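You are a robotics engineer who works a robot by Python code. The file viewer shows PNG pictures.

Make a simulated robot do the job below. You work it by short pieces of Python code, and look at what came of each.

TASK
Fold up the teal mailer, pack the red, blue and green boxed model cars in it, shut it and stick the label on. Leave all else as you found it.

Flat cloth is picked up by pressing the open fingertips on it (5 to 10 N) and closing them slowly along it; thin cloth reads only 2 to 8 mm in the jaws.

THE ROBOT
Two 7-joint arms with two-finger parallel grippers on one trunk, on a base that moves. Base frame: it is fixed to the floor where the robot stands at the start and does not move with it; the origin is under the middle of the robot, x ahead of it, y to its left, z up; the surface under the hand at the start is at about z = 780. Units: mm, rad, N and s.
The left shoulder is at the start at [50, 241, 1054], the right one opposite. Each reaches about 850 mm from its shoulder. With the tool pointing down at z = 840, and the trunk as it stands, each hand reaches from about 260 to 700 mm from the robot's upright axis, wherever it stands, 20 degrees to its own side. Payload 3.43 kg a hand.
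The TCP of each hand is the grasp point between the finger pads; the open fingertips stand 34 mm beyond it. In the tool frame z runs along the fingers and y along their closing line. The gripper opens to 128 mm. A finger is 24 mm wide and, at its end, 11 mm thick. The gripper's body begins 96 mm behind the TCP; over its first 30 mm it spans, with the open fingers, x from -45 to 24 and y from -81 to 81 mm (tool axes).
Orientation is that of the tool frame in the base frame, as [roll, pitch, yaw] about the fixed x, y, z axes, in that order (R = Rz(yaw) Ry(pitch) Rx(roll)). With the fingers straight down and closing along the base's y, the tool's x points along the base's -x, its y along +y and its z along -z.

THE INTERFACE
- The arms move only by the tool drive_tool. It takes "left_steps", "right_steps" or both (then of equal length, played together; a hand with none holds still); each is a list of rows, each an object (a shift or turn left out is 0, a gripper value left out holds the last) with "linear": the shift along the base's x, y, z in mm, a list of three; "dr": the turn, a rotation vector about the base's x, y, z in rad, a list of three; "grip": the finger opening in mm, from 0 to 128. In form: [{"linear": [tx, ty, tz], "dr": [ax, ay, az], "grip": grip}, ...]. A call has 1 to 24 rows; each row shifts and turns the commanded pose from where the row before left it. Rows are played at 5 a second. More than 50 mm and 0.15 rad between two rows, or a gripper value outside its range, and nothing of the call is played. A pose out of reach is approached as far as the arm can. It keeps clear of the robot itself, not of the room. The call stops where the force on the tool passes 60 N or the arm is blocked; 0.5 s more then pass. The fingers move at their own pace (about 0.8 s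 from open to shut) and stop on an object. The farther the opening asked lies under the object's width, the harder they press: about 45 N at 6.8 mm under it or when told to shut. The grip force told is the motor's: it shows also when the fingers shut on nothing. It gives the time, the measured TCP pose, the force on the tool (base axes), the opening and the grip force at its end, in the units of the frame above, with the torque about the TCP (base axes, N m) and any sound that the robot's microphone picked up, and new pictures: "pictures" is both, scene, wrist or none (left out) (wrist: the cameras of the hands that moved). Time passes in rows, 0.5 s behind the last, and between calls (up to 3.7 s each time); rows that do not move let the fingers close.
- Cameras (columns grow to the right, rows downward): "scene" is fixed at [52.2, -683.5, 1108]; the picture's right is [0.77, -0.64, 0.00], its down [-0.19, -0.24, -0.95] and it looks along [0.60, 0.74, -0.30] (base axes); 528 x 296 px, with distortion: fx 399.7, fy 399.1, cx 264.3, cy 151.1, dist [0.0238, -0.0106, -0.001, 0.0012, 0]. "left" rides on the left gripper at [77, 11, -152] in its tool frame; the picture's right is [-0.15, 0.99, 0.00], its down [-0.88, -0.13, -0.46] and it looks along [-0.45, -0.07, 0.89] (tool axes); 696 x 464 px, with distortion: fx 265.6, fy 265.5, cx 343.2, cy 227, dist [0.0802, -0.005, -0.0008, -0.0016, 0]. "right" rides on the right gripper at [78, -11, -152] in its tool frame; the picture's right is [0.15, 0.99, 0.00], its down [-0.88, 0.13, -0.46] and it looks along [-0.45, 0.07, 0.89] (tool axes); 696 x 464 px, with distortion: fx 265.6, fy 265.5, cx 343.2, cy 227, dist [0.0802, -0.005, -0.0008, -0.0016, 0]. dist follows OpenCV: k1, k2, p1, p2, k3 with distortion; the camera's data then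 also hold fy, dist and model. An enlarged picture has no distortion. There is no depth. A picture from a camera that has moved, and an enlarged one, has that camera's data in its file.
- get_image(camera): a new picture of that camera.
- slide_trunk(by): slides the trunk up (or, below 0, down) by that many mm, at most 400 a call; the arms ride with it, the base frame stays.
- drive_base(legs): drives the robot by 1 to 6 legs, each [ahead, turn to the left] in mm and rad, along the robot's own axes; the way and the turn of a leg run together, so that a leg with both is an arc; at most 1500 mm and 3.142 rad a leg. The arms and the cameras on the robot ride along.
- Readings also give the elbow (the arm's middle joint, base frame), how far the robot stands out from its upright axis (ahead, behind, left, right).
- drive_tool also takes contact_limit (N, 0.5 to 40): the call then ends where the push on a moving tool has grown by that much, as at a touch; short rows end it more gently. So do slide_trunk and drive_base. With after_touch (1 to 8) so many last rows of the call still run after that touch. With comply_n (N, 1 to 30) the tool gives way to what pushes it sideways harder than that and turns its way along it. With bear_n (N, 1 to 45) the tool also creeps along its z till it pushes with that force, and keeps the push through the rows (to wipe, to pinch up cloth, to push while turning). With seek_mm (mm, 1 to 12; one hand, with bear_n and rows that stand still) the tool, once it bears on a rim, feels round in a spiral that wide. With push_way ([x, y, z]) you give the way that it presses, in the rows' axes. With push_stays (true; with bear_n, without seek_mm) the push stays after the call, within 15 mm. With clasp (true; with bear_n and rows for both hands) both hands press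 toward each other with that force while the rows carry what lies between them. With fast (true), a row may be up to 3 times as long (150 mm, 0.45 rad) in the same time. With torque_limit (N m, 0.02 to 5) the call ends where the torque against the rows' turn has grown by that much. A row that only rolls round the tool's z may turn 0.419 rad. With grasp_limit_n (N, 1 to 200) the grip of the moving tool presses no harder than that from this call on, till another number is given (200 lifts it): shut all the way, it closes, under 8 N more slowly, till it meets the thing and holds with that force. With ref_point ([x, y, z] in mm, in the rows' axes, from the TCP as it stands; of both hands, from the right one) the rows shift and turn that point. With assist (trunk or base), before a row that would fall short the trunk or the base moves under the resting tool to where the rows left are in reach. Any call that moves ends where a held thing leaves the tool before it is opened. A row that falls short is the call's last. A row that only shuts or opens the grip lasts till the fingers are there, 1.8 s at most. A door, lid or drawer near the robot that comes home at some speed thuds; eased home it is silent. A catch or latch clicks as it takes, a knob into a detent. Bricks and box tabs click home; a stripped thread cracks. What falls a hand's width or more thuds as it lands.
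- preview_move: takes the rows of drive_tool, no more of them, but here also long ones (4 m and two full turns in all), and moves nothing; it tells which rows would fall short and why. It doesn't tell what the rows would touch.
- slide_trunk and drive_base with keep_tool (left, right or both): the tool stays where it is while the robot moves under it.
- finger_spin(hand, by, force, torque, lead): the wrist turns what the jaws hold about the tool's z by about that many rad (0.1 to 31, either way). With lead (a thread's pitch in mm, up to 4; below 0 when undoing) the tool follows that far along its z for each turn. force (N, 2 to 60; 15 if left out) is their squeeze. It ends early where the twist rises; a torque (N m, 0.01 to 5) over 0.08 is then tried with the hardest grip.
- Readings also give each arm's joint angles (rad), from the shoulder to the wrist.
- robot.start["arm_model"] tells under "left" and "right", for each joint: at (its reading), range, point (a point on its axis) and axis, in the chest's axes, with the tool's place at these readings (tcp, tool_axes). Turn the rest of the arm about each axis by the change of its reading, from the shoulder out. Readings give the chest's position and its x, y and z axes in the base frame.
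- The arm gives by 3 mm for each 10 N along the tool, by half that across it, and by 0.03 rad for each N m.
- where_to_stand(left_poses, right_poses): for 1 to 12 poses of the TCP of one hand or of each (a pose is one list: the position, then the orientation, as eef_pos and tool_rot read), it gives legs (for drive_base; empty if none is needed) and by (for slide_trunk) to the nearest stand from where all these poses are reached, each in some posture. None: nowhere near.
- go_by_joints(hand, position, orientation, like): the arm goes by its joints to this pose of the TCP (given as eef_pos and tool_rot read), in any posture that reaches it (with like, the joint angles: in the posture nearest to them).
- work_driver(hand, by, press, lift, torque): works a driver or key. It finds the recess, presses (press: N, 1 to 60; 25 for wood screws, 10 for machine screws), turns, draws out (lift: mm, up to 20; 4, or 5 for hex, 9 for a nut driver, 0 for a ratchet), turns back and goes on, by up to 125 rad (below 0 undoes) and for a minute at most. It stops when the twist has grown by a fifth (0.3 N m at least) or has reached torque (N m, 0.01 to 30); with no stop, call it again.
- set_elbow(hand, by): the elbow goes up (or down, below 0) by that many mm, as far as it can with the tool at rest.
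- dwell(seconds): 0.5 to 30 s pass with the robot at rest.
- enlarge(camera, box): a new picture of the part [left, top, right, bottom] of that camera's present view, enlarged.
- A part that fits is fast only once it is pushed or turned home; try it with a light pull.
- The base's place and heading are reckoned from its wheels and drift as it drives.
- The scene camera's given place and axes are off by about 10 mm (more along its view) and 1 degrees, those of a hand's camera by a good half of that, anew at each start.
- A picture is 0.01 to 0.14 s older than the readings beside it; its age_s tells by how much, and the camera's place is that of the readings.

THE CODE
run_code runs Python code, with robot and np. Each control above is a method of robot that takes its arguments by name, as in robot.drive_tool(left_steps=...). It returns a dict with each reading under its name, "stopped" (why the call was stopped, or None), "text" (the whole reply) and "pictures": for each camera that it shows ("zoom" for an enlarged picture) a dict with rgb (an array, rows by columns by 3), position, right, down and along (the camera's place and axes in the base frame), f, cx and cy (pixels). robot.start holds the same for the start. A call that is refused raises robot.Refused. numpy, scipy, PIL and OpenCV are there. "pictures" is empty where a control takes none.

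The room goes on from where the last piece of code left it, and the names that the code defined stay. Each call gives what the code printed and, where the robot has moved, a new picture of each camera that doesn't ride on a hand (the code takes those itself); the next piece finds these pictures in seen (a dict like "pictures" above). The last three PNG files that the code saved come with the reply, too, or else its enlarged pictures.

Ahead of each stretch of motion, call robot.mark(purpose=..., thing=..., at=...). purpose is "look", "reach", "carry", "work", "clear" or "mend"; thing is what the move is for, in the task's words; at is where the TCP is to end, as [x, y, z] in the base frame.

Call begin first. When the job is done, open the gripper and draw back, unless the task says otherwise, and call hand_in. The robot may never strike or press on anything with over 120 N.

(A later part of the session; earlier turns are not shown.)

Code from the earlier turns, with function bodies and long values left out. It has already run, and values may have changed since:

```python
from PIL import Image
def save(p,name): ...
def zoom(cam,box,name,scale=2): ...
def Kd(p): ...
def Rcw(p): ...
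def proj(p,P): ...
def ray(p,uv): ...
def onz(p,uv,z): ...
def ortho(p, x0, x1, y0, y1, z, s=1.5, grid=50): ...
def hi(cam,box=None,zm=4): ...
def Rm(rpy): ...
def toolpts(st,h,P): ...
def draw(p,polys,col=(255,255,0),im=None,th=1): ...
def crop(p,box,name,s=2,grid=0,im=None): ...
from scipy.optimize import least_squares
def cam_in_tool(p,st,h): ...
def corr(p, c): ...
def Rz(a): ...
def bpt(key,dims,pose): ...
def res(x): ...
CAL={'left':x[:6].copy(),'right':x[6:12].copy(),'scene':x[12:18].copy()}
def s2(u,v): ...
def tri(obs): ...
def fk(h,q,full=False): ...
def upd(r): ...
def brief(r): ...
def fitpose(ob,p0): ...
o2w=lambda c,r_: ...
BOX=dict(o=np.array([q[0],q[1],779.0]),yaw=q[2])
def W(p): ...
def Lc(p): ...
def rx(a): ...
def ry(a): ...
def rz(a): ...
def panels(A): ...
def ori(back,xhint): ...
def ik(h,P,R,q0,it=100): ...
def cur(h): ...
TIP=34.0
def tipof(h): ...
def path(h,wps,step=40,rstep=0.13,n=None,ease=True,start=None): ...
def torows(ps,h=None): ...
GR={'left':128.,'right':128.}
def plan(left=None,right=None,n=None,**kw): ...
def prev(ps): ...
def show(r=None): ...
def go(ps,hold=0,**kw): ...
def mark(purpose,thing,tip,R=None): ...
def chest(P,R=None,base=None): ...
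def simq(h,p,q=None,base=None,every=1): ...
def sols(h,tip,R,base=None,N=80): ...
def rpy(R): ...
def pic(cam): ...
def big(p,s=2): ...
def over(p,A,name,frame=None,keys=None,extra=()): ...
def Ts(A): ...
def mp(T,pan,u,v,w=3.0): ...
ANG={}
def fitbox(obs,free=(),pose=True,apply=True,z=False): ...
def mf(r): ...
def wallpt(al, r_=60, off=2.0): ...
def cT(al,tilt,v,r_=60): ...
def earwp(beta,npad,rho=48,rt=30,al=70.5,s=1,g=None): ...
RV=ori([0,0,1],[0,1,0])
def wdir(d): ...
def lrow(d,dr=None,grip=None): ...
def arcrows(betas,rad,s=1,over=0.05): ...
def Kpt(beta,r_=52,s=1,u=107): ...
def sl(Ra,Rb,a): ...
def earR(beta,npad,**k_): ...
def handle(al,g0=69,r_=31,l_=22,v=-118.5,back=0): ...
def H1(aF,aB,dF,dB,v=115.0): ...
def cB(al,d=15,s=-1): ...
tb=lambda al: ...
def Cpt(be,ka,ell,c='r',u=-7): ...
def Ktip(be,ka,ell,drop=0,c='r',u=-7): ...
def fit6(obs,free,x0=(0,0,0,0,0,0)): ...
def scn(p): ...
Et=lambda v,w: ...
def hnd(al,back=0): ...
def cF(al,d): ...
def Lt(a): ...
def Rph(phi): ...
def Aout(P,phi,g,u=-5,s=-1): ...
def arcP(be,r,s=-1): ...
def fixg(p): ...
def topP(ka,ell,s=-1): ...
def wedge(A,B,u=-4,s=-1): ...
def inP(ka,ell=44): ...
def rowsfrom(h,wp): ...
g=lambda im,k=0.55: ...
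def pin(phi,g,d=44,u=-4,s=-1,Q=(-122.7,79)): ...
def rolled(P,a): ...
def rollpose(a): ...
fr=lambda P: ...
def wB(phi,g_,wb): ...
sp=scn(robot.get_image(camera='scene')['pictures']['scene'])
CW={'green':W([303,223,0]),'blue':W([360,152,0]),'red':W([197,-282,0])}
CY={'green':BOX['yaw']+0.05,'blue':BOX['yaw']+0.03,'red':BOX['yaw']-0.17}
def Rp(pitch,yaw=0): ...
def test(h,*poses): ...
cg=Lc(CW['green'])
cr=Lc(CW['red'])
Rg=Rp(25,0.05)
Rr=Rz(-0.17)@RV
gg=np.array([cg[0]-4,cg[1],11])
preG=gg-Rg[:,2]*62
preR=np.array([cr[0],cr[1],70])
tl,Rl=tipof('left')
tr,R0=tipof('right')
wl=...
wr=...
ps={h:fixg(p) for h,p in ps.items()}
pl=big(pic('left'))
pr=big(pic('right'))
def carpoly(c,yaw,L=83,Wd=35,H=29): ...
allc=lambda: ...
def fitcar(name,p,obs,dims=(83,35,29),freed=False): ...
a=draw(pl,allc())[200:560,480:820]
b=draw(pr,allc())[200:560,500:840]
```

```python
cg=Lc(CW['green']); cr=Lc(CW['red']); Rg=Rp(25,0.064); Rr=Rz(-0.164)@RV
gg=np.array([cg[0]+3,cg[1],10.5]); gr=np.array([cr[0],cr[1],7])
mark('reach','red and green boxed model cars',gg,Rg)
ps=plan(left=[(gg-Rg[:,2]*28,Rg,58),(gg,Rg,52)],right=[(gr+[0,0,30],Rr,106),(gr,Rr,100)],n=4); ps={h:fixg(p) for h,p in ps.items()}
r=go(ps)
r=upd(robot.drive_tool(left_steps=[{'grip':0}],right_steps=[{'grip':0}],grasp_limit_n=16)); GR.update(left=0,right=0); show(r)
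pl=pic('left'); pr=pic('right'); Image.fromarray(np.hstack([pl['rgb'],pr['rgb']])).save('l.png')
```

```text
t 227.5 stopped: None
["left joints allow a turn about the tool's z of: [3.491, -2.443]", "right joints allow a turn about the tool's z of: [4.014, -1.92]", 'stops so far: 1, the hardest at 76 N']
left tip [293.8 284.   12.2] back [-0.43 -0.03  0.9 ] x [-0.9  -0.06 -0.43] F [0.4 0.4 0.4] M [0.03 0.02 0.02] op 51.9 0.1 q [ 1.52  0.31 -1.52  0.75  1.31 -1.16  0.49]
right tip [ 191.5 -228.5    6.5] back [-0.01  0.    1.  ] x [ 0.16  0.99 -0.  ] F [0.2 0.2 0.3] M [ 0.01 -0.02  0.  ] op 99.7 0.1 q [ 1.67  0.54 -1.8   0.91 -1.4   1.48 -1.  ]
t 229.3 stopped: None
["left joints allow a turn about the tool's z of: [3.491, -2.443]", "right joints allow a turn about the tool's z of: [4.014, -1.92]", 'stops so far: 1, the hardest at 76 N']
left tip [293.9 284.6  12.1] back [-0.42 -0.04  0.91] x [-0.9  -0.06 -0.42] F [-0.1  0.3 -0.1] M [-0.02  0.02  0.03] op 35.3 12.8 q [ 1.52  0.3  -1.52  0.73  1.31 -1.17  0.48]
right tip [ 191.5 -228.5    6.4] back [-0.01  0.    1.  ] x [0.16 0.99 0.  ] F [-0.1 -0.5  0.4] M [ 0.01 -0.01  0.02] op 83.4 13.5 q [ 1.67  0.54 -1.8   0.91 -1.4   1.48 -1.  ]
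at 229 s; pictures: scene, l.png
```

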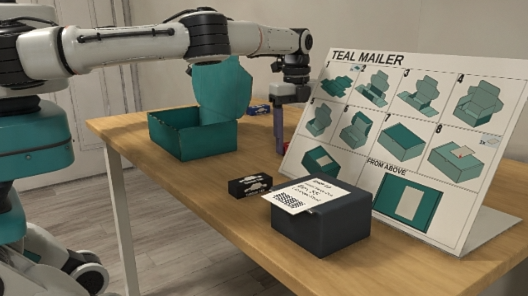

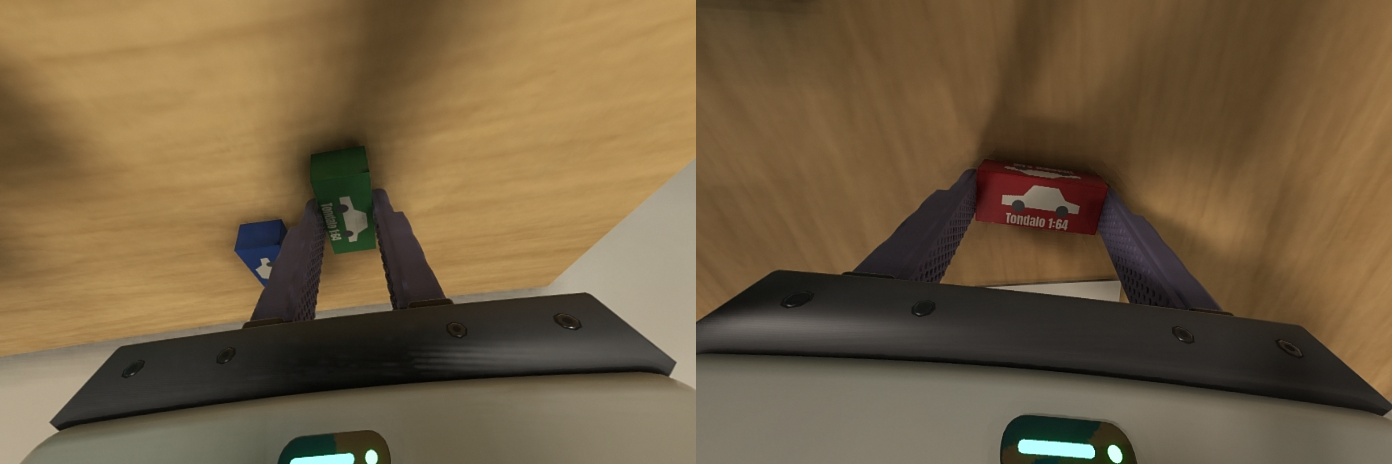

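```python
tl,Rl=tipof('left'); tr,R0=tipof('right'); Rg0=Rp(25)
putR=np.array([-5,-56,9.6])
wr=[((188,-229,55),R0,0),((130,-232,100),R0,0),((20,-226,112),sl(R0,RV,0.5),0),((-14,-170,112),RV,0),((-10,-85,108),RV,0),((-5,-57,80),RV,0),(putR+[0,0,22],RV,0),(putR,RV,0)]
wl=[(tl+[-16,0,45],Rl,0),((200,280,100),Rl,0),((70,262,112),Rg0,0),((20,225,114),Rg0,0)]
ps=plan(left=wl,right=wr,step=42)
prev(ps)
for a,b in zip(ps['left'],ps['right']): print((a[0]+TIP*a[1][:,2]).round(0),(b[0]+TIP*b[1][:,2]).round(0))
mark('carry','red boxed model car',putR,RV)
r=go(ps)
pl=pic('left'); pr=pic('right'); Image.fromarray(g(np.hstack([pl['rgb'],pr['rgb']]),0.7)).save('l.png')
```

```text
{'left': 14, 'right': 14} every row is in reach
[294. 285.  12.] [ 191. -229.    6.]
[291. 285.  27.] [ 191. -229.   29.]
[282. 285.  51.] [ 185. -229.   63.]
[268. 284.  68.] [ 155. -231.   90.]
[247. 283.  83.] [ 119. -232.  102.]
[222. 282.  94.] [  79. -231.  108.]
[197. 280. 101.] [  39. -228.  111.]
[172. 278. 104.] [  10. -221.  112.]
[147. 275. 107.] [ -12. -184.  112.]
[121. 272. 109.] [ -14. -146.  112.]
[ 95. 268. 111.] [ -12. -106.  110.]
[ 72. 263. 112.] [ -8. -72. 102.]
[ 50. 252. 113.] [ -5. -57.  69.]
[ 30. 235. 114.] [ -5. -56.  30.]
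[ 20. 225. 114.] [ -5. -56.  10.]
t 232.6 stopped: None
["left joints allow a turn about the tool's z of: [4.189, -1.745]", "right joints allow a turn about the tool's z of: [3.316, -2.618]", 'stops so far: 1, the hardest at 76 N']
left tip [ 20.3 223.8 114.7] back [-0.42  0.    0.91] x [-0.91 -0.   -0.42] F [ 1.2 -0.3  0.4] M [-0.04 -0.04  0.02] op 35.3 13.1 q [ 1.78  0.83 -1.5   2.15  1.39 -1.55  1.27]
right tip [ -5.9 -55.3   8.8] back [-0.  0.  1.] x [ 0.  1. -0.] F [-0.7 -0.7  0.8] M [-0.01 -0.01 -0.01] op 83.4 13.1 q [ 1.8   0.56 -1.84  1.85 -1.42  1.38 -0.25]
at 233 s; pictures: scene, l.png
```

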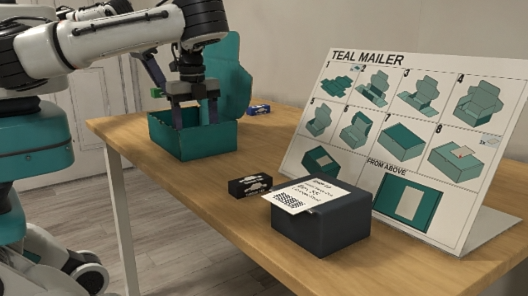

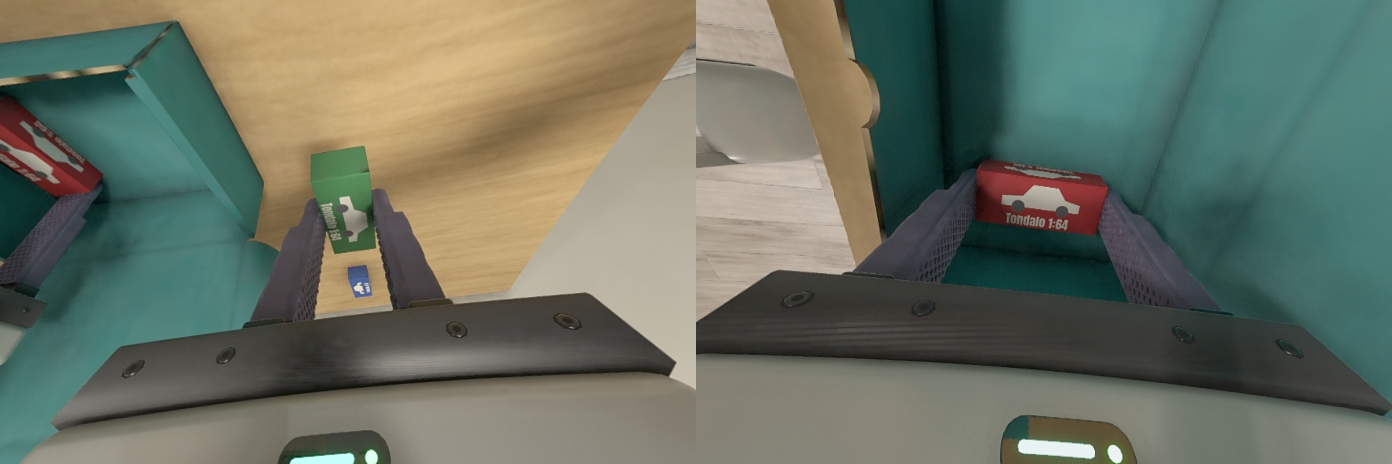

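```python
def tuckpose(t,B=86.5,lev=50,v=-74,lid=0):
    T=Ts(dict(ANG,B=B,lid=lid,tuck=t)); p=mp(T,'tuck',307+lev,v,1.5)
    return p,ry(90-B-lid-t)@rx(90)@RV
def wingpose(f,lam,s,B=86.5,a=85,h=45,psi=30,back=0,du=0):
    T=Ts(dict(ANG,B=B,lid=lam,Wl=f,Wr=f)); c='Wl' if s>0 else 'Wr'; Rw=T[c][0]
    p=mp(T,c,156.5+a,s*(110+h),1.5); ea=Rw@np.array([1.,0,0]); eh=Rw@np.array([0,s,0.]); ps_=np.radians(psi)
    b=ea*np.cos(ps_)+eh*np.sin(ps_)
    return p+b*back+[du,0,0],ori(b,s*eh)
print(tuckpose(0),wingpose(0,0,-1),wingpose(0,0,1),sep='\n')
preT=tuckpose(0,v=-150)
tr,R0=tipof('right'); tl,Rl=tipof('left')
putG=np.array([0,-1,15.3])
wr=[((-6,-56,95),R0,93),((-14,-130,135),sl(R0,preT[1],0.15),70),((-10,-185,210),sl(R0,preT[1],0.55),50),((45,-180,275),sl(R0,preT[1],0.88),40),(preT[0],preT[1],40)]
wl=[((8,150,114),Rl,0),((-8,50,112),Rl,0),((-16,1,85),Rl,0),(putG+[-4,0,22],Rl,0),(putG,Rl,0)]
GR['right']=93
ps=plan(left=wl,right=wr,step=45,rstep=0.14); ps={h:fixg(p) for h,p in ps.items()}
prev(ps); q=simq('right',ps['right'],every=3)
for a,b in zip(ps['left'],ps['right']): print((a[0]+TIP*a[1][:,2]).round(0),(b[0]+TIP*b[1][:,2]).round(0),round(b[2]))
pp=[(p_[0]-TIP*p_[1][:,2],p_[1],0) for p_ in [tuckpose(t) for t in range(0,126,25)]]
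simq('right',pp,q=q)
print('card',Lc(onz(big(sp),[(922,514),(557,347)],780)).round(0))
```

```text
(array([ 95.033, -74.   , 279.98 ]), array([[ 0.061,  0.998, -0.   ],
       [ 0.   ,  0.   ,  1.   ],
       [ 0.998, -0.061, -0.   ]]))
(array([  87.981, -155.   ,  164.695]), array([[ 0.031,  0.998, -0.053],
       [ 0.866,  0.   ,  0.5  ],
       [ 0.499, -0.061, -0.864]]))
(array([ 87.981, 155.   , 164.695]), array([[-0.031,  0.998, -0.053],
       [ 0.866,  0.   , -0.5  ],
       [-0.499, -0.061, -0.864]]))
{'left': 16, 'right': 16} every row is in reach
0 [ 1.8   0.55 -1.84  1.86 -1.42  1.38 -0.25] 0.0 [ 318. -388.   58.]
3 [ 1.95  0.61 -1.72  1.83 -1.24  1.52 -0.31] 0.0 [ 298. -403.   95.]
6 [ 1.95  1.1  -1.61  1.9  -1.07  1.5  -0.65] 0.0 [ 198. -508.   58.]
9 [ 1.87  1.32 -1.55  1.77 -0.79  1.46 -0.96] 0.0 [ 142. -536.   29.]
12 [ 1.77  1.35 -1.53  1.6  -0.46  1.41 -1.18] 0.0 [ 134. -540.   18.]
15 [ 1.59  1.18 -1.53  1.33 -0.09  1.37 -1.44] 0.0 [ 186. -520.    4.]
16 [ 1.55  1.11 -1.52  1.26 -0.02  1.36 -1.49] 0.0 [ 207. -509.   -3.]
[ 20. 224. 115.] [ -6. -55.   9.] 93
[ 18. 213. 115.] [ -6. -55.  36.] 93
[ 15. 193. 114.] [ -6. -56.  77.] 93
[ 12. 173. 114.] [ -7. -61. 104.] 89
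[  9. 153. 114.] [ -11. -100.  122.] 79
[  5. 133. 114.] [ -14. -132.  137.] 69
[  2. 113. 114.] [ -14. -149.  153.] 65
[ -1.  93. 113.] [ -13. -164.  168.] 61
[ -4.  73. 113.] [ -12. -175.  182.] 58
[ -7.  54. 112.] [ -11. -183.  197.] 54
[-11.  33. 108.] [ -10. -185.  212.] 50
[-14.  12.  98.] [  -4. -185.  229.] 50
[-16.   1.  85.] [   8. -184.  249.] 45
[-13.  -0.  68.] [  25. -182.  265.] 45
[-6. -1. 46.] [  44. -180.  275.] 40
[-2. -1. 26.] [  74. -164.  279.] 40
[ 0. -1. 15.] [  95. -150.  280.] 40
0 [ 1.55  1.04 -1.52  1.41 -0.03  1.14 -1.48] 0.0 [ 224. -498.   -3.]
1 [ 1.48  1.1  -1.44  1.52 -0.07  1.1  -1.89] 0.0 [ 207. -509.  -12.]
2 [ 1.38  1.15 -1.35  1.6  -0.1   1.07 -2.33] 0.0 [ 192. -516.  -23.]
3 [ 1.27  1.18 -1.28  1.65 -0.13  1.05 -2.79] 0.0 [ 183. -520.  -35.]
4 [ 0.64  0.9  -0.39  1.65 -0.67  1.21 -2.87] 0.0 [ 183. -480. -148.]
5 [ 0.53  0.38  0.18  1.74 -1.26  1.61 -2.88] 0.072 [ 212. -358. -238.]
card [[ 102. -742.    0.]
 [  75. -321.    0.]]
at 233 s; pictures: scene
```

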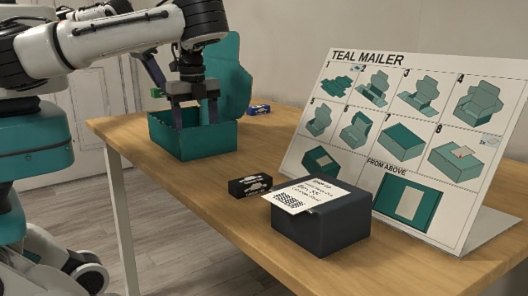

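```python
def tuckpose(t,B=86.5,lev=50,v=-74,lid=0):
    T=Ts(dict(ANG,B=B,lid=lid,tuck=t)); p=mp(T,'tuck',307+lev,v,1.5)
    return p,ry(90-B-lid-t)@rx(90)@Rz(np.pi)@RV
preT=tuckpose(0,v=-150)
Rs_=lambda s1,s2:rx(90*s2)@Rz(-np.pi*s1)@RV
wr=[((-6,-56,95),R0,93),((-24,-130,128),Rs_(0.1,0.1),70),((-32,-185,175),Rs_(0.38,0.35),55),((-15,-205,235),Rs_(0.66,0.62),45),((45,-190,274),Rs_(0.9,0.88),40),(preT[0],preT[1],40)]
ps=plan(left=wl,right=wr,step=45,rstep=0.145,n=None); ps={h:fixg(p) for h,p in ps.items()}
print(len(ps['right']))
q=simq('right',ps['right'],every=4)
pp=[(p_[0]-TIP*p_[1][:,2],p_[1],0) for p_ in [tuckpose(t) for t in range(0,126,25)]]
simq('right',pp,q=q)
for a,b in zip(ps['left'],ps['right']): print((a[0]+TIP*a[1][:,2]).round(0),(b[0]+TIP*b[1][:,2]).round(0),(b[0]+b[1]@[78,-11,-152]).round(0),round(b[2]))
```

```text
31
0 [ 1.8   0.55 -1.84  1.86 -1.42  1.38 -0.25] 0.0 [ 318. -388.   58.]
4 [ 1.98  0.75 -1.72  1.9  -1.21  1.53 -0.21] 0.0 [ 272. -437.   94.]
8 [ 2.03  1.09 -1.7   1.92 -1.06  1.54 -0.  ] 0.0 [ 196. -506.   69.]
12 [ 2.05  1.28 -1.71  1.9  -0.93  1.49  0.3 ] 0.0 [ 146. -533.   47.]
16 [ 2.04  1.35 -1.72  1.75 -0.73  1.51  0.58] 0.0 [ 129. -539.   37.]
20 [ 2.03  1.41 -1.75  1.67 -0.55  1.46  0.92] 0.0 [ 114. -544.   28.]
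24 [ 1.95  1.32 -1.81  1.47 -0.28  1.46  1.19] 0.0 [ 141. -537.   31.]
28 [ 1.83  1.19 -1.86  1.32  0.02  1.4   1.45] 0.0 [ 181. -521.   29.]
30 [ 1.77  1.09 -1.87  1.26  0.14  1.37  1.55] 0.001 [ 208. -508.   26.]
0 [ 1.77  1.03 -1.86  1.41  0.16  1.15  1.53] 0.0 [ 225. -496.   30.]
1 [ 1.72  1.1  -1.77  1.52  0.1   1.1   1.12] 0.0 [ 207. -508.   19.]
2 [ 1.64  1.16 -1.7   1.6   0.06  1.07  0.69] 0.0 [ 193. -517.    7.]
3 [ 1.54  1.19 -1.62  1.65  0.03  1.05  0.23] 0.0 [ 184. -521.   -5.]
4 [ 1.43  1.19 -1.56  1.65  0.    1.05 -0.24] 0.0 [ 183. -521.  -18.]
5 [ 1.33  1.16 -1.49  1.61 -0.03  1.07 -0.7 ] 0.0 [ 189. -517.  -32.]
[ 20. 224. 115.] [ -6. -55.   9.] [-17.  23. 195.] 93
[ 19. 218. 115.] [ -6. -55.  37.] [-17.  23. 223.] 93
[ 18. 208. 115.] [ -6. -56.  80.] [-17.  23. 266.] 93
[ 16. 198. 115.] [ -7. -61. 103.] [-14.  13. 291.] 89
[ 14. 187. 114.] [-15. -93. 116.] [-12. -30. 308.] 81
[ 12. 177. 114.] [ -23. -126.  126.] [-11. -76. 321.] 72
[ 11. 167. 114.] [ -26. -140.  135.] [  -2. -101.  331.] 68
[  9. 156. 114.] [ -27. -150.  142.] [   8. -125.  339.] 68
[  7. 146. 114.] [ -29. -159.  148.] [  17. -149.  344.] 64
[  6. 136. 114.] [ -30. -167.  154.] [  25. -172.  348.] 64
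[  4. 125. 114.] [ -31. -173.  159.] [  30. -195.  351.] 60
[  2. 114. 114.] [ -32. -178.  165.] [  34. -217.  352.] 60
[  1. 104. 113.] [ -32. -183.  172.] [  36. -238.  353.] 56
[ -1.  93. 113.] [ -32. -187.  179.] [  41. -259.  353.] 56
[ -3.  83. 113.] [ -31. -191.  187.] [  49. -278.  350.] 56
[ -4.  73. 113.] [ -30. -195.  195.] [  55. -298.  347.] 52
[ -6.  63. 113.] [ -27. -198.  204.] [  60. -317.  342.] 52
[ -8.  53. 112.] [ -25. -201.  212.] [  62. -334.  337.] 52
[ -9.  43. 111.] [ -22. -203.  221.] [  63. -350.  331.] 48
[-11.  31. 108.] [ -18. -205.  229.] [  62. -364.  323.] 48
[-13.  20. 103.] [ -15. -205.  236.] [  59. -376.  315.] 48
[-15.  10.  97.] [  -9. -204.  243.] [  64. -383.  304.] 44
[-16.   3.  90.] [  -2. -203.  250.] [  69. -388.  292.] 44
[-16.   1.  83.] [   7. -201.  257.] [  73. -391.  281.] 44
[-14.   0.  74.] [  18. -199.  263.] [  77. -392.  269.] 44
[-11.  -0.  64.] [  29. -195.  269.] [  79. -391.  256.] 44
[-8. -1. 53.] [  41. -192.  273.] [  80. -388.  244.] 40
[-5. -1. 42.] [  53. -186.  276.] [  84. -380.  231.] 40
[-3. -1. 31.] [  68. -174.  278.] [  90. -366.  219.] 40
[-1. -1. 21.] [  85. -159.  280.] [  98. -347.  208.] 40
[ 0. -1. 15.] [  95. -150.  280.] [ 101. -336.  201.] 40
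at 233 s; pictures: none, as the robot has not moved
```

```python
PR=ps['right']
tr,R0=tipof('right'); mark('clear','red boxed model car',tr+[0,0,90],R0)
r=upd(robot.drive_tool(right_steps=[{'grip':93}]))
pL=path('left',[((12,170,114),Rl,0)]+wl[1:],n=11)
mark('carry','green boxed model car',putG,Rl)
r=go({'left':pL,'right':PR[:12]})
pl=pic('left'); Image.fromarray(g(big(pl)['rgb'],0.7)).save('l.png')
```

```text
t 235.8 stopped: None
["left joints allow a turn about the tool's z of: [4.887, -1.571]", "right joints allow a turn about the tool's z of: [2.793, -3.316]", 'stops so far: 1, the hardest at 76 N']
left tip [-0.4 -0.6 15.7] back [-0.43  0.01  0.9 ] x [-0.9  -0.   -0.43] F [0.1 1.5 0.4] M [-0.01  0.01 -0.01] op 35.3 13.1 q [ 1.66  0.07 -1.7   1.85  1.18 -1.49  1.76]
right tip [ -31.1 -177.5  166.4] back [ 0.02 -0.46  0.89] x [0.85 0.48 0.22] F [-0.5 -0.1  0.3] M [ 0.01 -0.03  0.  ] op 60.3 0.0 q [ 2.03  1.24 -1.69  1.9  -0.96  1.5   0.22]
at 236 s; pictures: scene, l.png
```

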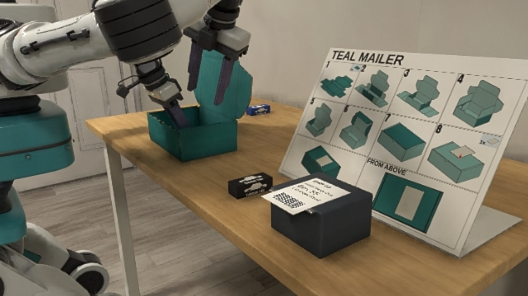

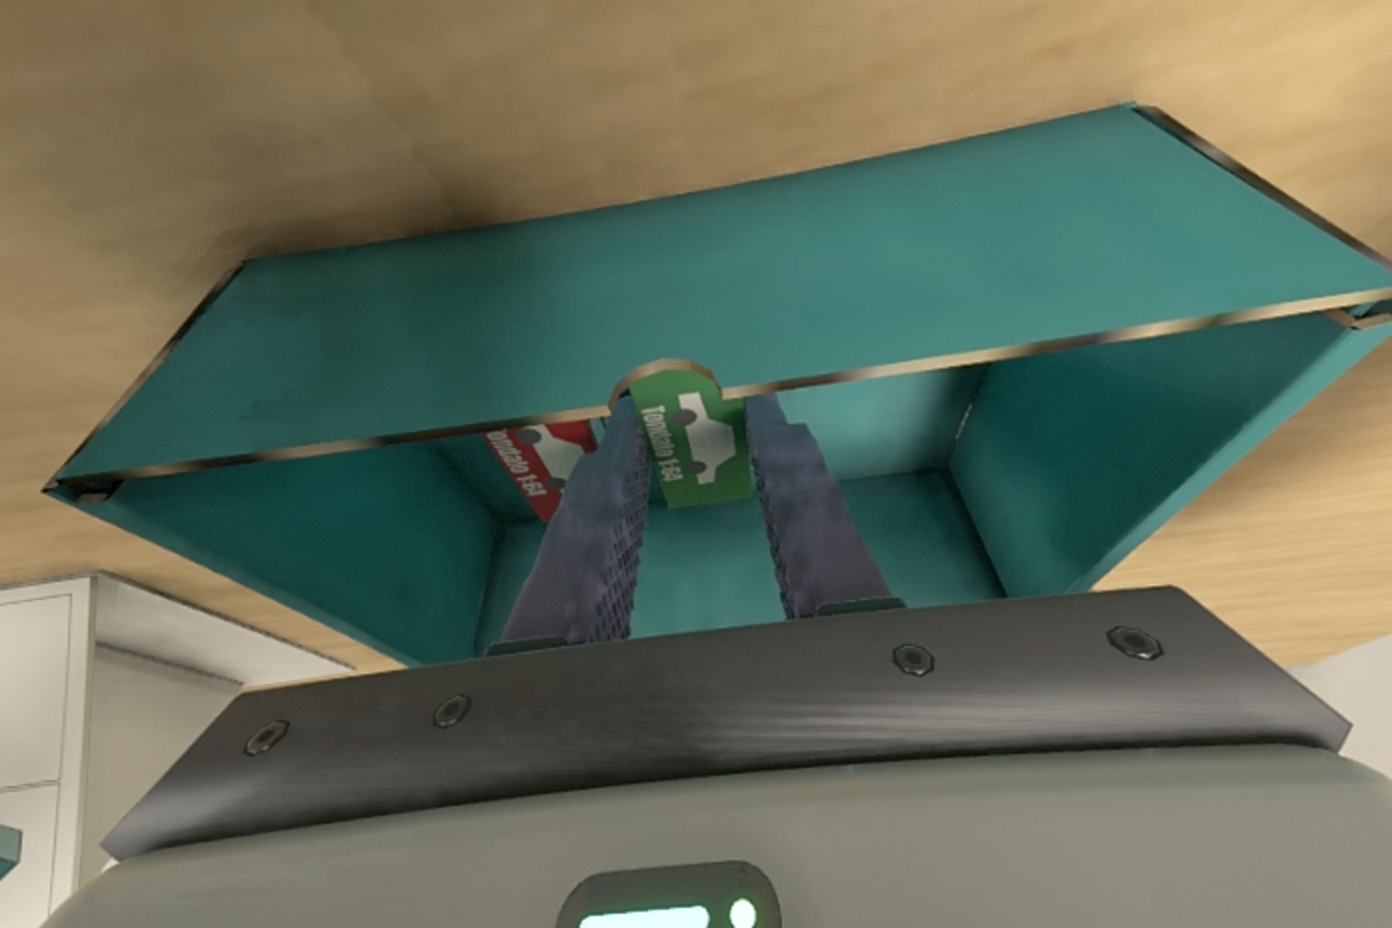

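```python
cb=Lc(CW['blue']); Rb=Rp(34,0.042); gb=np.array([341,cb[1]-0.5,12]); preB=gb-Rb[:,2]*50
tl,Rl=tipof('left'); mark('clear','green boxed model car',tl+[-25,0,65],Rl)
r=upd(robot.drive_tool(left_steps=[{'grip':44}])); GR['left']=44
wl=[((-22,0,72),Rl,44),((-24,55,112),Rl,44),((0,180,120),Rl,48),((100,272,118),sl(Rl,Rb,0.4),54),((225,266,110),sl(Rl,Rb,0.8),58),((292,222,84),Rb,58),(preB,Rb,58)]
pL=fixg(path('left',wl,n=len(PR)-12))
ps={'left':pL,'right':PR[11:]}; prev(ps)
print(max(np.linalg.norm(b[0]-a[0]) for a,b in zip(pL[:-1],pL[1:])))
mark('reach','blue boxed model car',preB,Rb)
r=go(ps)
pl=big(pic('left')); pr=big(pic('right'))
Image.fromarray(draw(pl,carpoly(CW['blue'],CY['blue'],84,35.5,26))).save('l.png'); over(pr,dict(ANG,lid=0),'r.png',keys=['lid','tuck','Wr','B','base'])
```

```text
{'left': 19, 'right': 19} every row is in reach
40.53788182950326
t 241.1 stopped: None
["left joints allow a turn about the tool's z of: [3.665, -2.443]", "right joints allow a turn about the tool's z of: [1.571, -4.887]", 'stops so far: 1, the hardest at 76 N']
left tip [312.9 209.5  53.5] back [-0.55 -0.03  0.83] x [-0.83 -0.03 -0.55] F [-0.2  1.4 -0.3] M [-0.03  0.02  0.02] op 58.5 0.1 q [ 1.57  0.23 -1.56  0.86  1.2  -1.11  0.69]
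right tip [  95.9 -149.8  279.9] back [-0.01 -1.    0.  ] x [-0.06 -0.   -1.  ] F [ 0.5 -0.   0.1] M [ 0.03 -0.01  0.  ] op 39.8 0.1 q [ 1.76  1.1  -1.85  1.26  0.13  1.35  1.56]
at 241 s; pictures: scene, l.png, r.png
```

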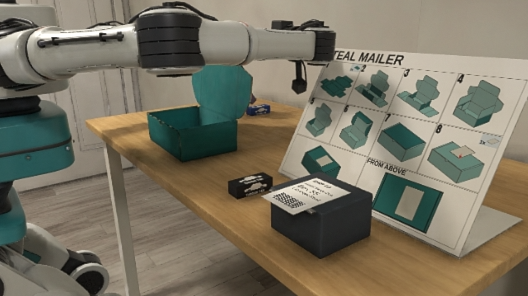

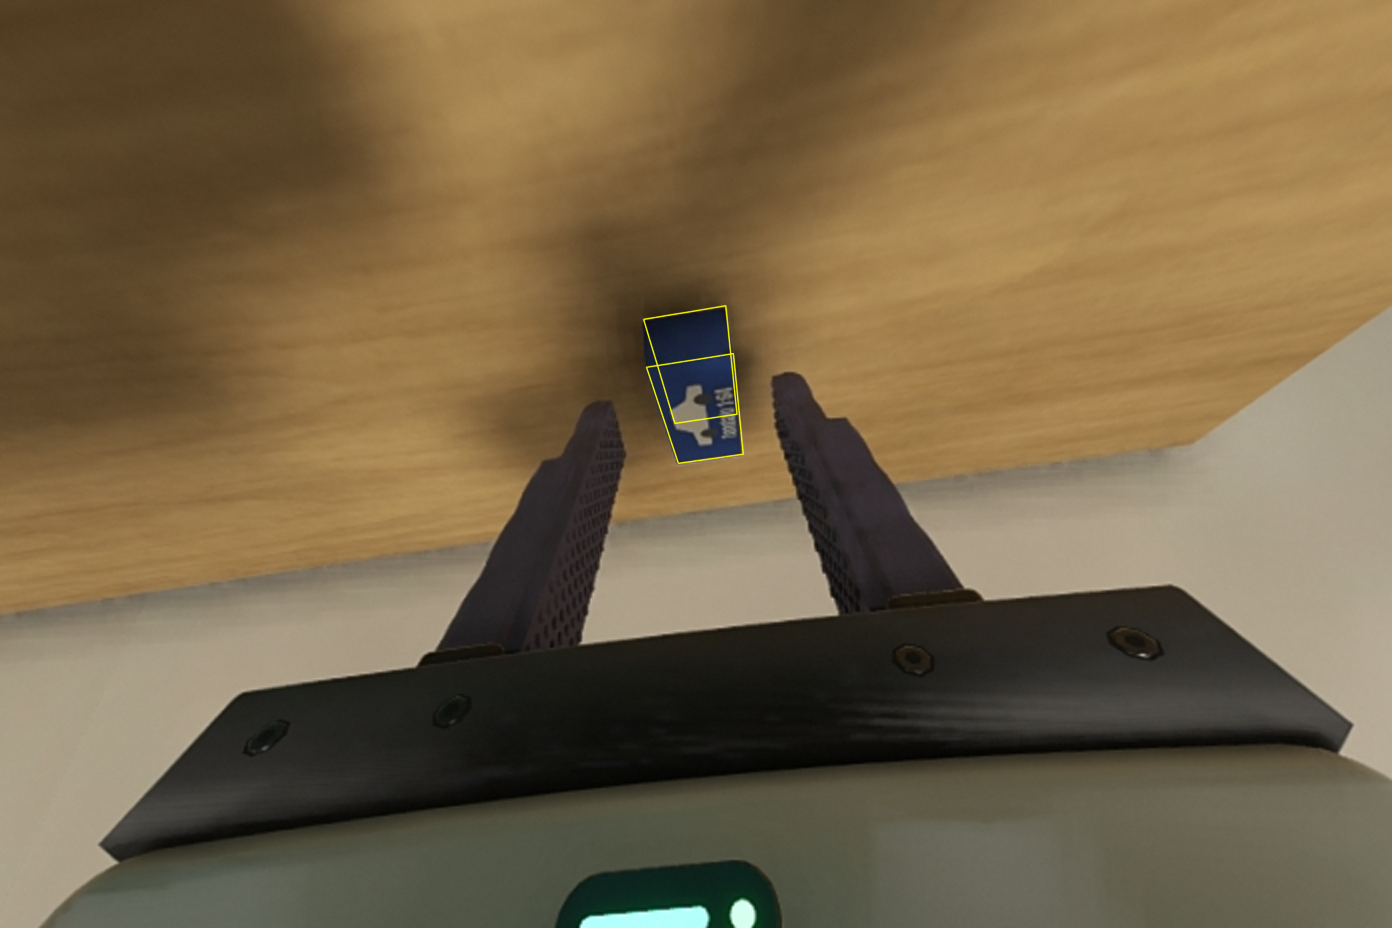

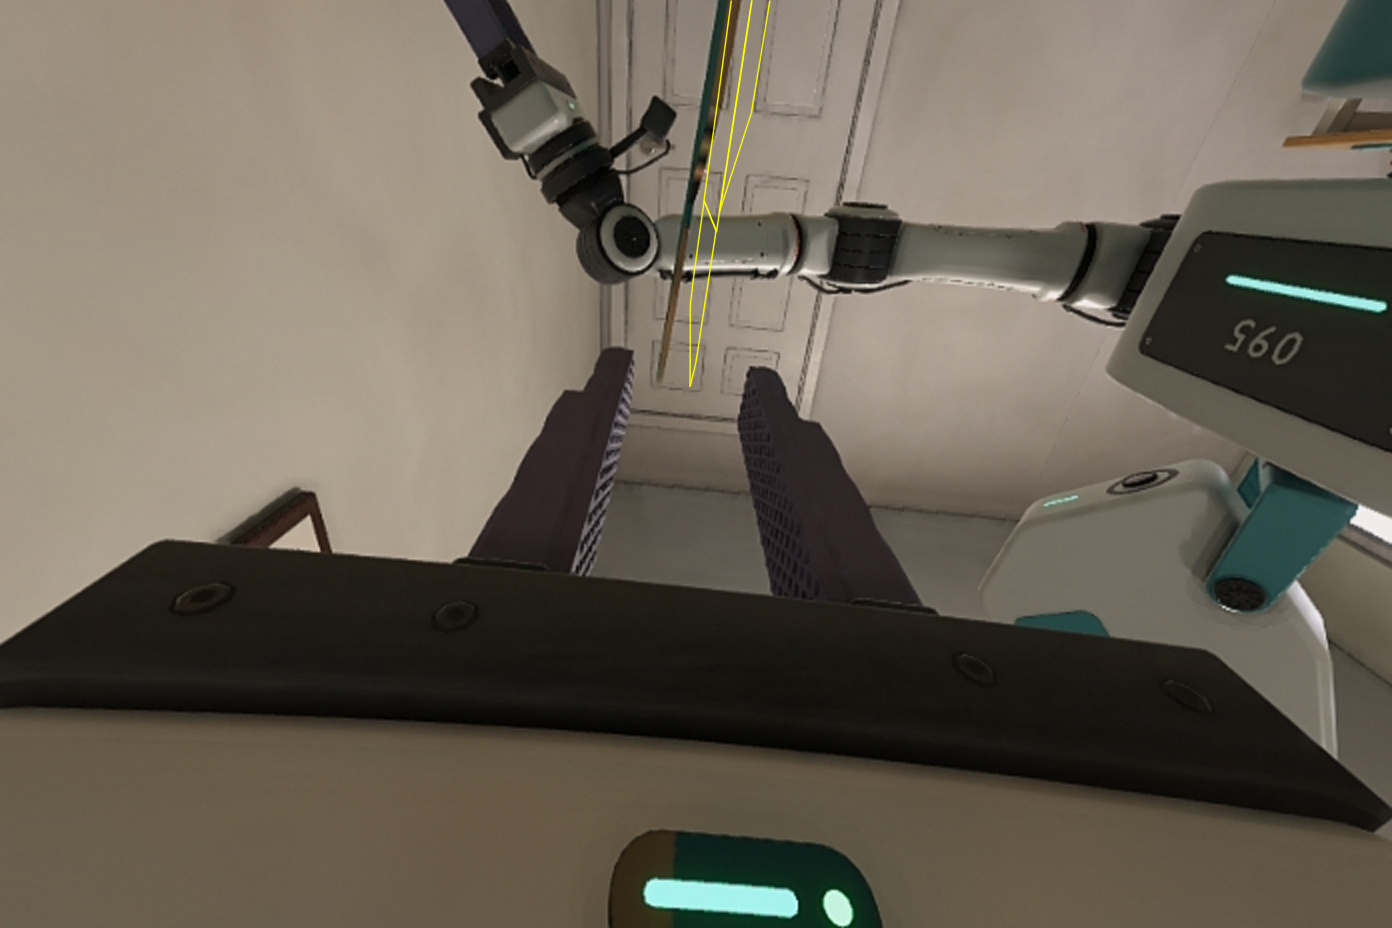

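```python
mark('reach','blue boxed model car',gb,Rb)
r=go({'left':fixg(path('left',[(gb,Rb,50)],n=3))})
r=upd(robot.drive_tool(left_steps=[{'grip':0}])); GR['left']=0; show(r)
tl,Rl=tipof('left'); Rb0=Rp(34); putB=np.array([-10,55,tl[2]+3.3])
wl=[(tl+[-30,3,50],Rl,0),((232,262,108),Rl,0),((100,274,120),Rb0,0),((-6,190,122),Rb0,0),((-22,80,116),Rb0,0),((-22,56,85),Rb0,0),(putB+[-4,0,22],Rb0,0),(putB,Rb0,0)]
ps=plan(left=wl,step=44); prev(ps)
for a in ps['left']: print((a[0]+TIP*a[1][:,2]).round(0))
```

```text
t 242.6 stopped: None
["left joints allow a turn about the tool's z of: [3.491, -2.443]", 'stops so far: 1, the hardest at 76 N']
left tip [339.2 208.   12.2] back [-0.56 -0.02  0.82] x [-0.82 -0.04 -0.57] F [-0.8  0.5  0. ] M [-0.03 -0.   -0.02] op 52.3 0.1 q [ 1.49  0.09 -1.54  0.56  1.2  -0.99  0.56]
right tip [  95.9 -150.   280. ] back [-0.01 -1.    0.  ] x [-0.06 -0.   -1.  ] F [-0.2  0.3  0.1] M [-0.02  0.03 -0.02] op 40.2 0.1 q [ 1.76  1.1  -1.85  1.26  0.13  1.35  1.56]
t 244.8 stopped: None
["left joints allow a turn about the tool's z of: [3.491, -2.443]", 'stops so far: 1, the hardest at 76 N']
left tip [339.2 207.9  12.2] back [-0.57 -0.02  0.82] x [-0.82 -0.04 -0.57] F [0.7 0.2 0.4] M [-0.01  0.03 -0.02] op 35.2 13.0 q [ 1.49  0.09 -1.53  0.56  1.2  -0.99  0.56]
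right tip [  95.9 -150.   279.9] back [-0.01 -1.    0.  ] x [-0.06 -0.   -1.  ] F [ 0.5 -0.4  0.2] M [0.01 0.02 0.02] op 40.2 0.0 q [ 1.76  1.1  -1.85  1.26  0.13  1.35  1.56]
{'left': 17} every row is in reach
[339. 208.  12.]
[329. 208.  34.]
[307. 211.  65.]
[279. 231.  87.]
[247. 256. 104.]
[212. 265. 111.]
[170. 270. 116.]
[128. 273. 119.]
[ 90. 273. 120.]
[ 52. 256. 121.]
[ 16. 226. 122.]
[ -5. 193. 122.]
[-14. 155. 121.]
[-20. 111. 119.]
[-22.  75. 114.]
[-22.  56.  78.]
[-14.  55.  37.]
[-10.  55.  15.]
at 245 s; pictures: scene
```

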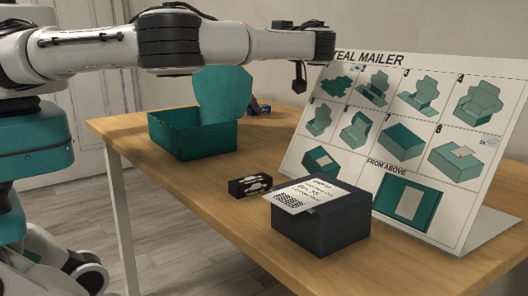

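```python
mark('carry','blue boxed model car',putB,Rb0)
r=go(ps)
pl=big(pic('left')); pl['rgb']=g(pl['rgb'],0.7); over(pl,ANG,'l.png',keys=['base','F','B'])
hr=corr(hi('right',[290,0,410,220],4),CAL['right']); over(hr,dict(ANG,lid=0,B=84.5),'r.png',keys=['lid','tuck','Wr'])
```

```text
t 248.6 stopped: None
["left joints allow a turn about the tool's z of: [5.236, -1.571]", 'stops so far: 1, the hardest at 76 N']
left tip [-10.8  53.9  15.9] back [-0.56  0.    0.83] x [-0.83  0.   -0.56] F [-0.5  1.6  4.8] M [-0.01  0.03  0.  ] op 35.2 13.1 q [ 1.62  0.23 -1.74  2.13  0.96 -1.58  1.88]
right tip [  94.7 -149.1  280.6] back [-0.01 -1.    0.  ] x [-0.06 -0.   -1.  ] F [-0.7 -1.1  0.1] M [ 0.   -0.01 -0.03] op 40.2 0.1 q [ 1.77  1.1  -1.85  1.26  0.13  1.35  1.56]
at 249 s; pictures: scene, l.png, r.png
```

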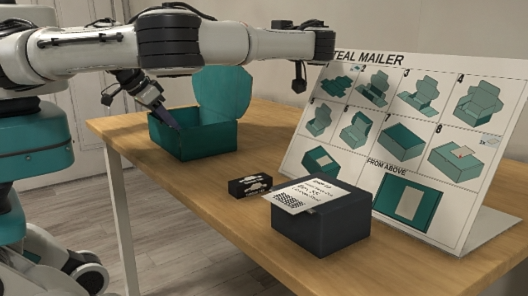

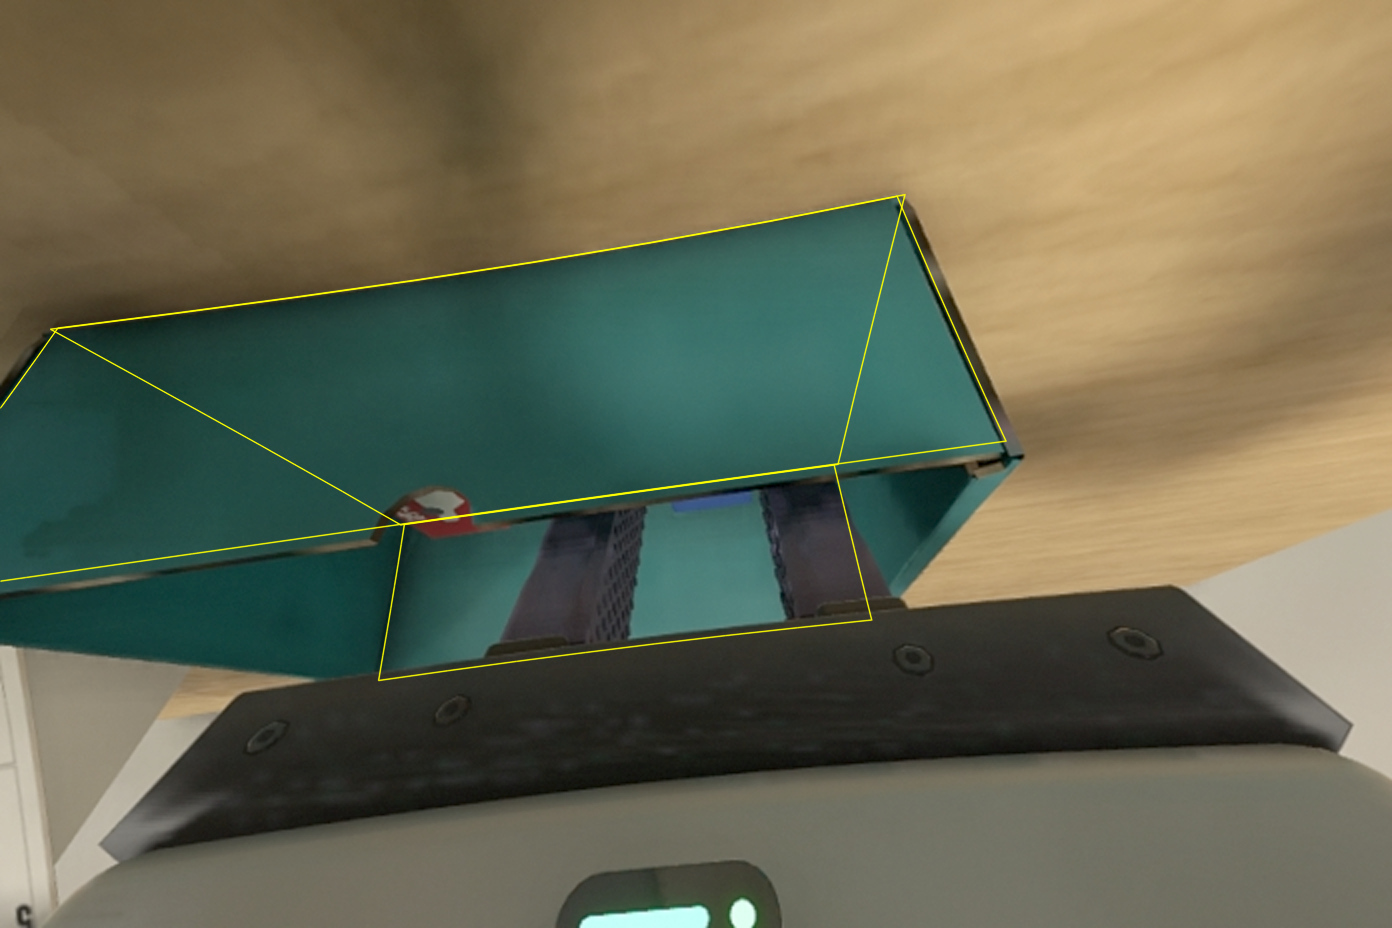

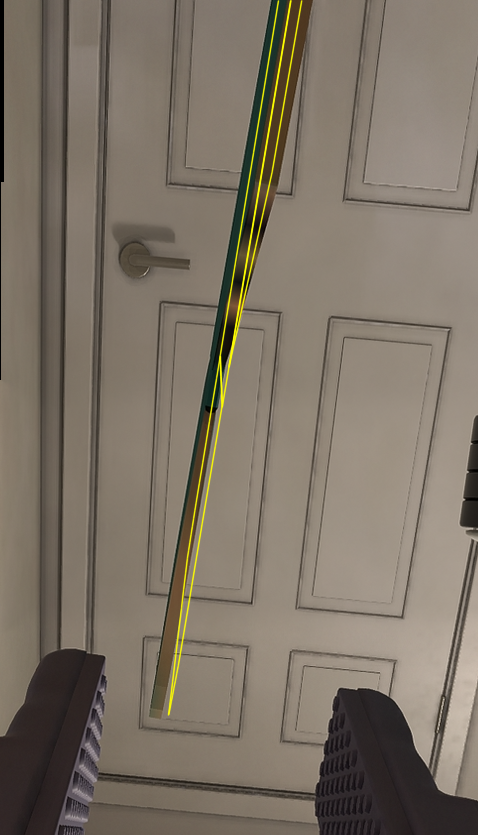

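```python
ANG.update(lid=0,B=84.5,tuck=0,F=86.5)
fitbox([(hr,('tuck',378,-88,1.5),(160,714)),(hr,('tuck',307,-106,1.5),(210,408)),(hr,('Wr',275,-178,1.5),(263,190))],free=['B','lid'],pose=False,apply=False)
fitbox([(hr,('tuck',378,-88,1.5),(160,714)),(hr,('tuck',307,-106,1.5),(210,408))],free=['B'],pose=False,apply=True)
B0=ANG['B']
tl,Rl=tipof('left'); mark('clear','blue boxed model car',tl+[-28,0,60],Rl)
r=upd(robot.drive_tool(left_steps=[{'grip':44}])); GR['left']=44
preW=wingpose(0,0,1,B=B0,back=65); print(preW[0])
wl=[((-36,54,74),Rl,44),((-36,95,128),sl(Rl,preW[1],0.2),44),((5,175,195),sl(Rl,preW[1],0.62),40),((66,200,232),sl(Rl,preW[1],0.92),36),(preW[0],preW[1],36)]
ps=plan(left=wl,step=44,rstep=0.14); ps={h:fixg(p) for h,p in ps.items()}; prev(ps); q=simq('left',ps['left'],every=4)
mark('reach','left wing of the lid',preW[0],preW[1])
r=go(ps)
pl=big(pic('left')); pl['rgb']=g(pl['rgb'],0.75); over(pl,ANG,'l.png',keys=['base','F','B','lid','Wl','tuck','Tl'])
```

```text
shift [0. 0. 0.] dyaw deg 0.0 {'B': np.float64(84.4), 'lid': np.float64(-0.4)} res mm [0.3 1.  2.9]
shift [0. 0. 0.] dyaw deg 0.0 {'B': np.float64(84.1)} res mm [0.3 1.1]
[100.715 187.5   220.115]
{'left': 15} every row is in reach
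0 [ 1.63  0.22 -1.74  2.13  0.97 -1.59  1.89] 0.0 [356. 290.  14.]
4 [ 1.78  0.48 -1.47  2.31  1.27 -1.56  1.53] 0.0 [327. 368.  60.]
8 [ 1.75  0.91 -1.29  2.16  1.68 -1.37  0.51] 0.0 [252. 473.  42.]
12 [ 1.73  0.81 -1.21  1.6   2.   -1.59 -0.38] 0.0 [273. 453.  43.]
15 [ 1.75  0.48 -1.24  0.97  2.   -1.81 -0.93] 0.0 [328. 368.  56.]
t 253.6 stopped: None
["left joints allow a turn about the tool's z of: [2.094, -4.014]", 'stops so far: 1, the hardest at 76 N']
left tip [103.1 187.7 219.4] back [0.09 0.49 0.86] x [-0.06  0.87 -0.49] F [-0.6 -0.5 -0.1] M [-0.01 -0.01  0.02] op 40.1 0.0 q [ 1.74  0.46 -1.23  0.94  1.98 -1.83 -0.94]
right tip [  95.2 -149.5  280.1] back [-0.01 -1.    0.  ] x [-0.06 -0.   -1.  ] F [ 0.8 -0.4  0. ] M [0.02 0.02 0.  ] op 40.2 0.0 q [ 1.77  1.1  -1.85  1.26  0.13  1.35  1.56]
at 254 s; pictures: scene, l.png
```

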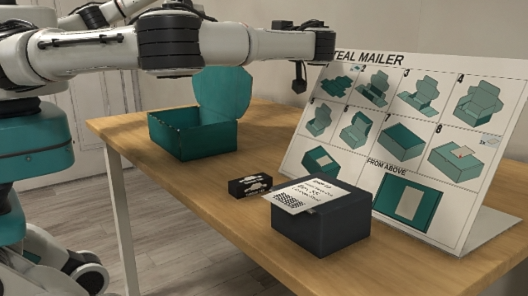

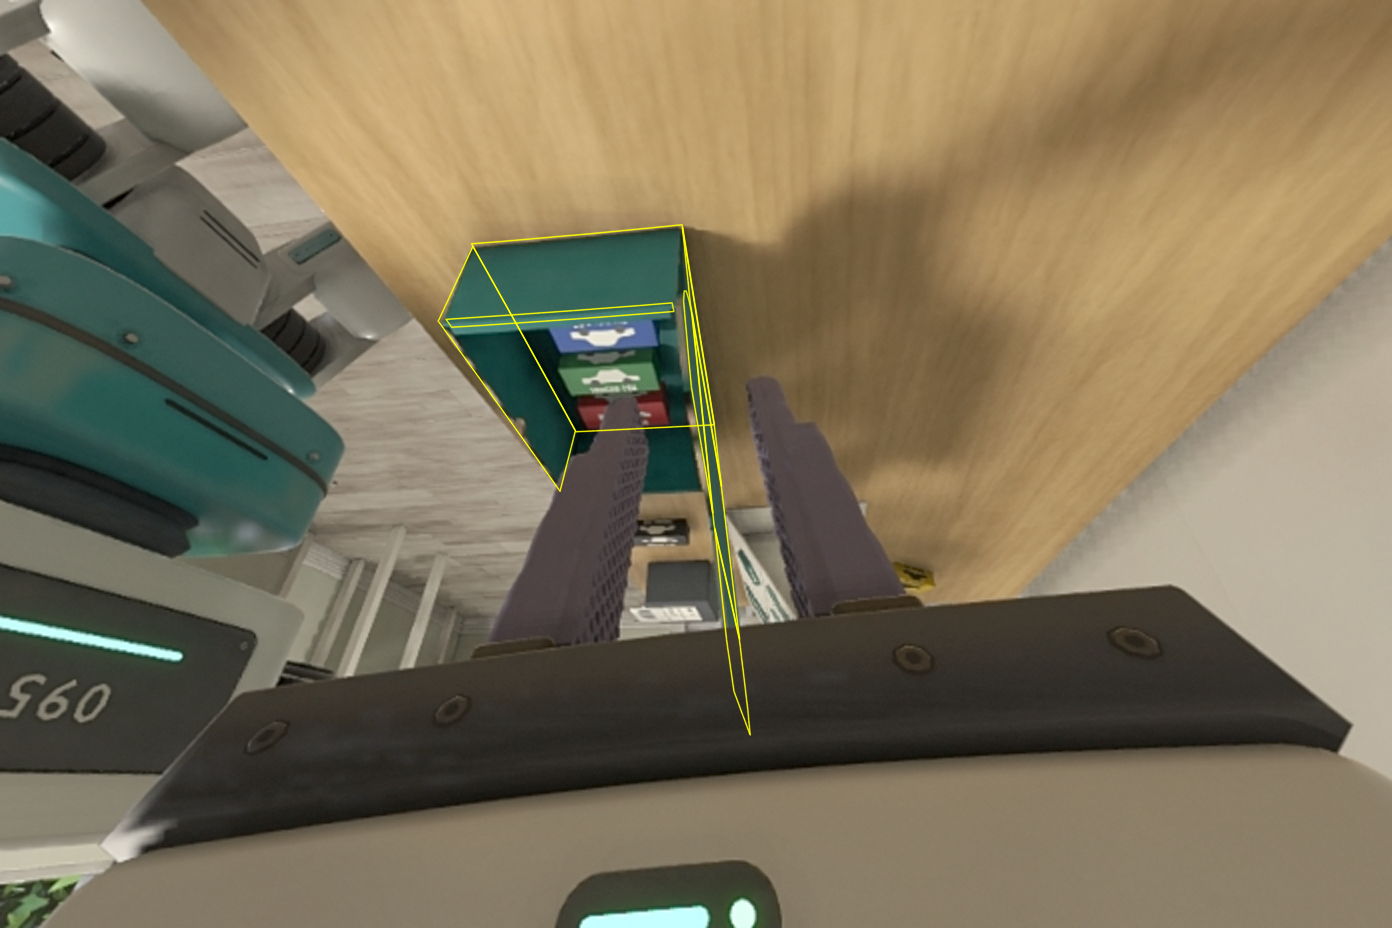

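```python
hl=corr(hi('left',[200,90,420,320],4),CAL['left']); hl['rgb']=g(hl['rgb'],0.7); over(hl,ANG,'hlo.png',keys=['base','F','B','lid','Wl','tuck','Tl']); Image.fromarray(hl['rgb']).save('hl.png')
```

```text
at 254 s; pictures: hlo.png, hl.png
```

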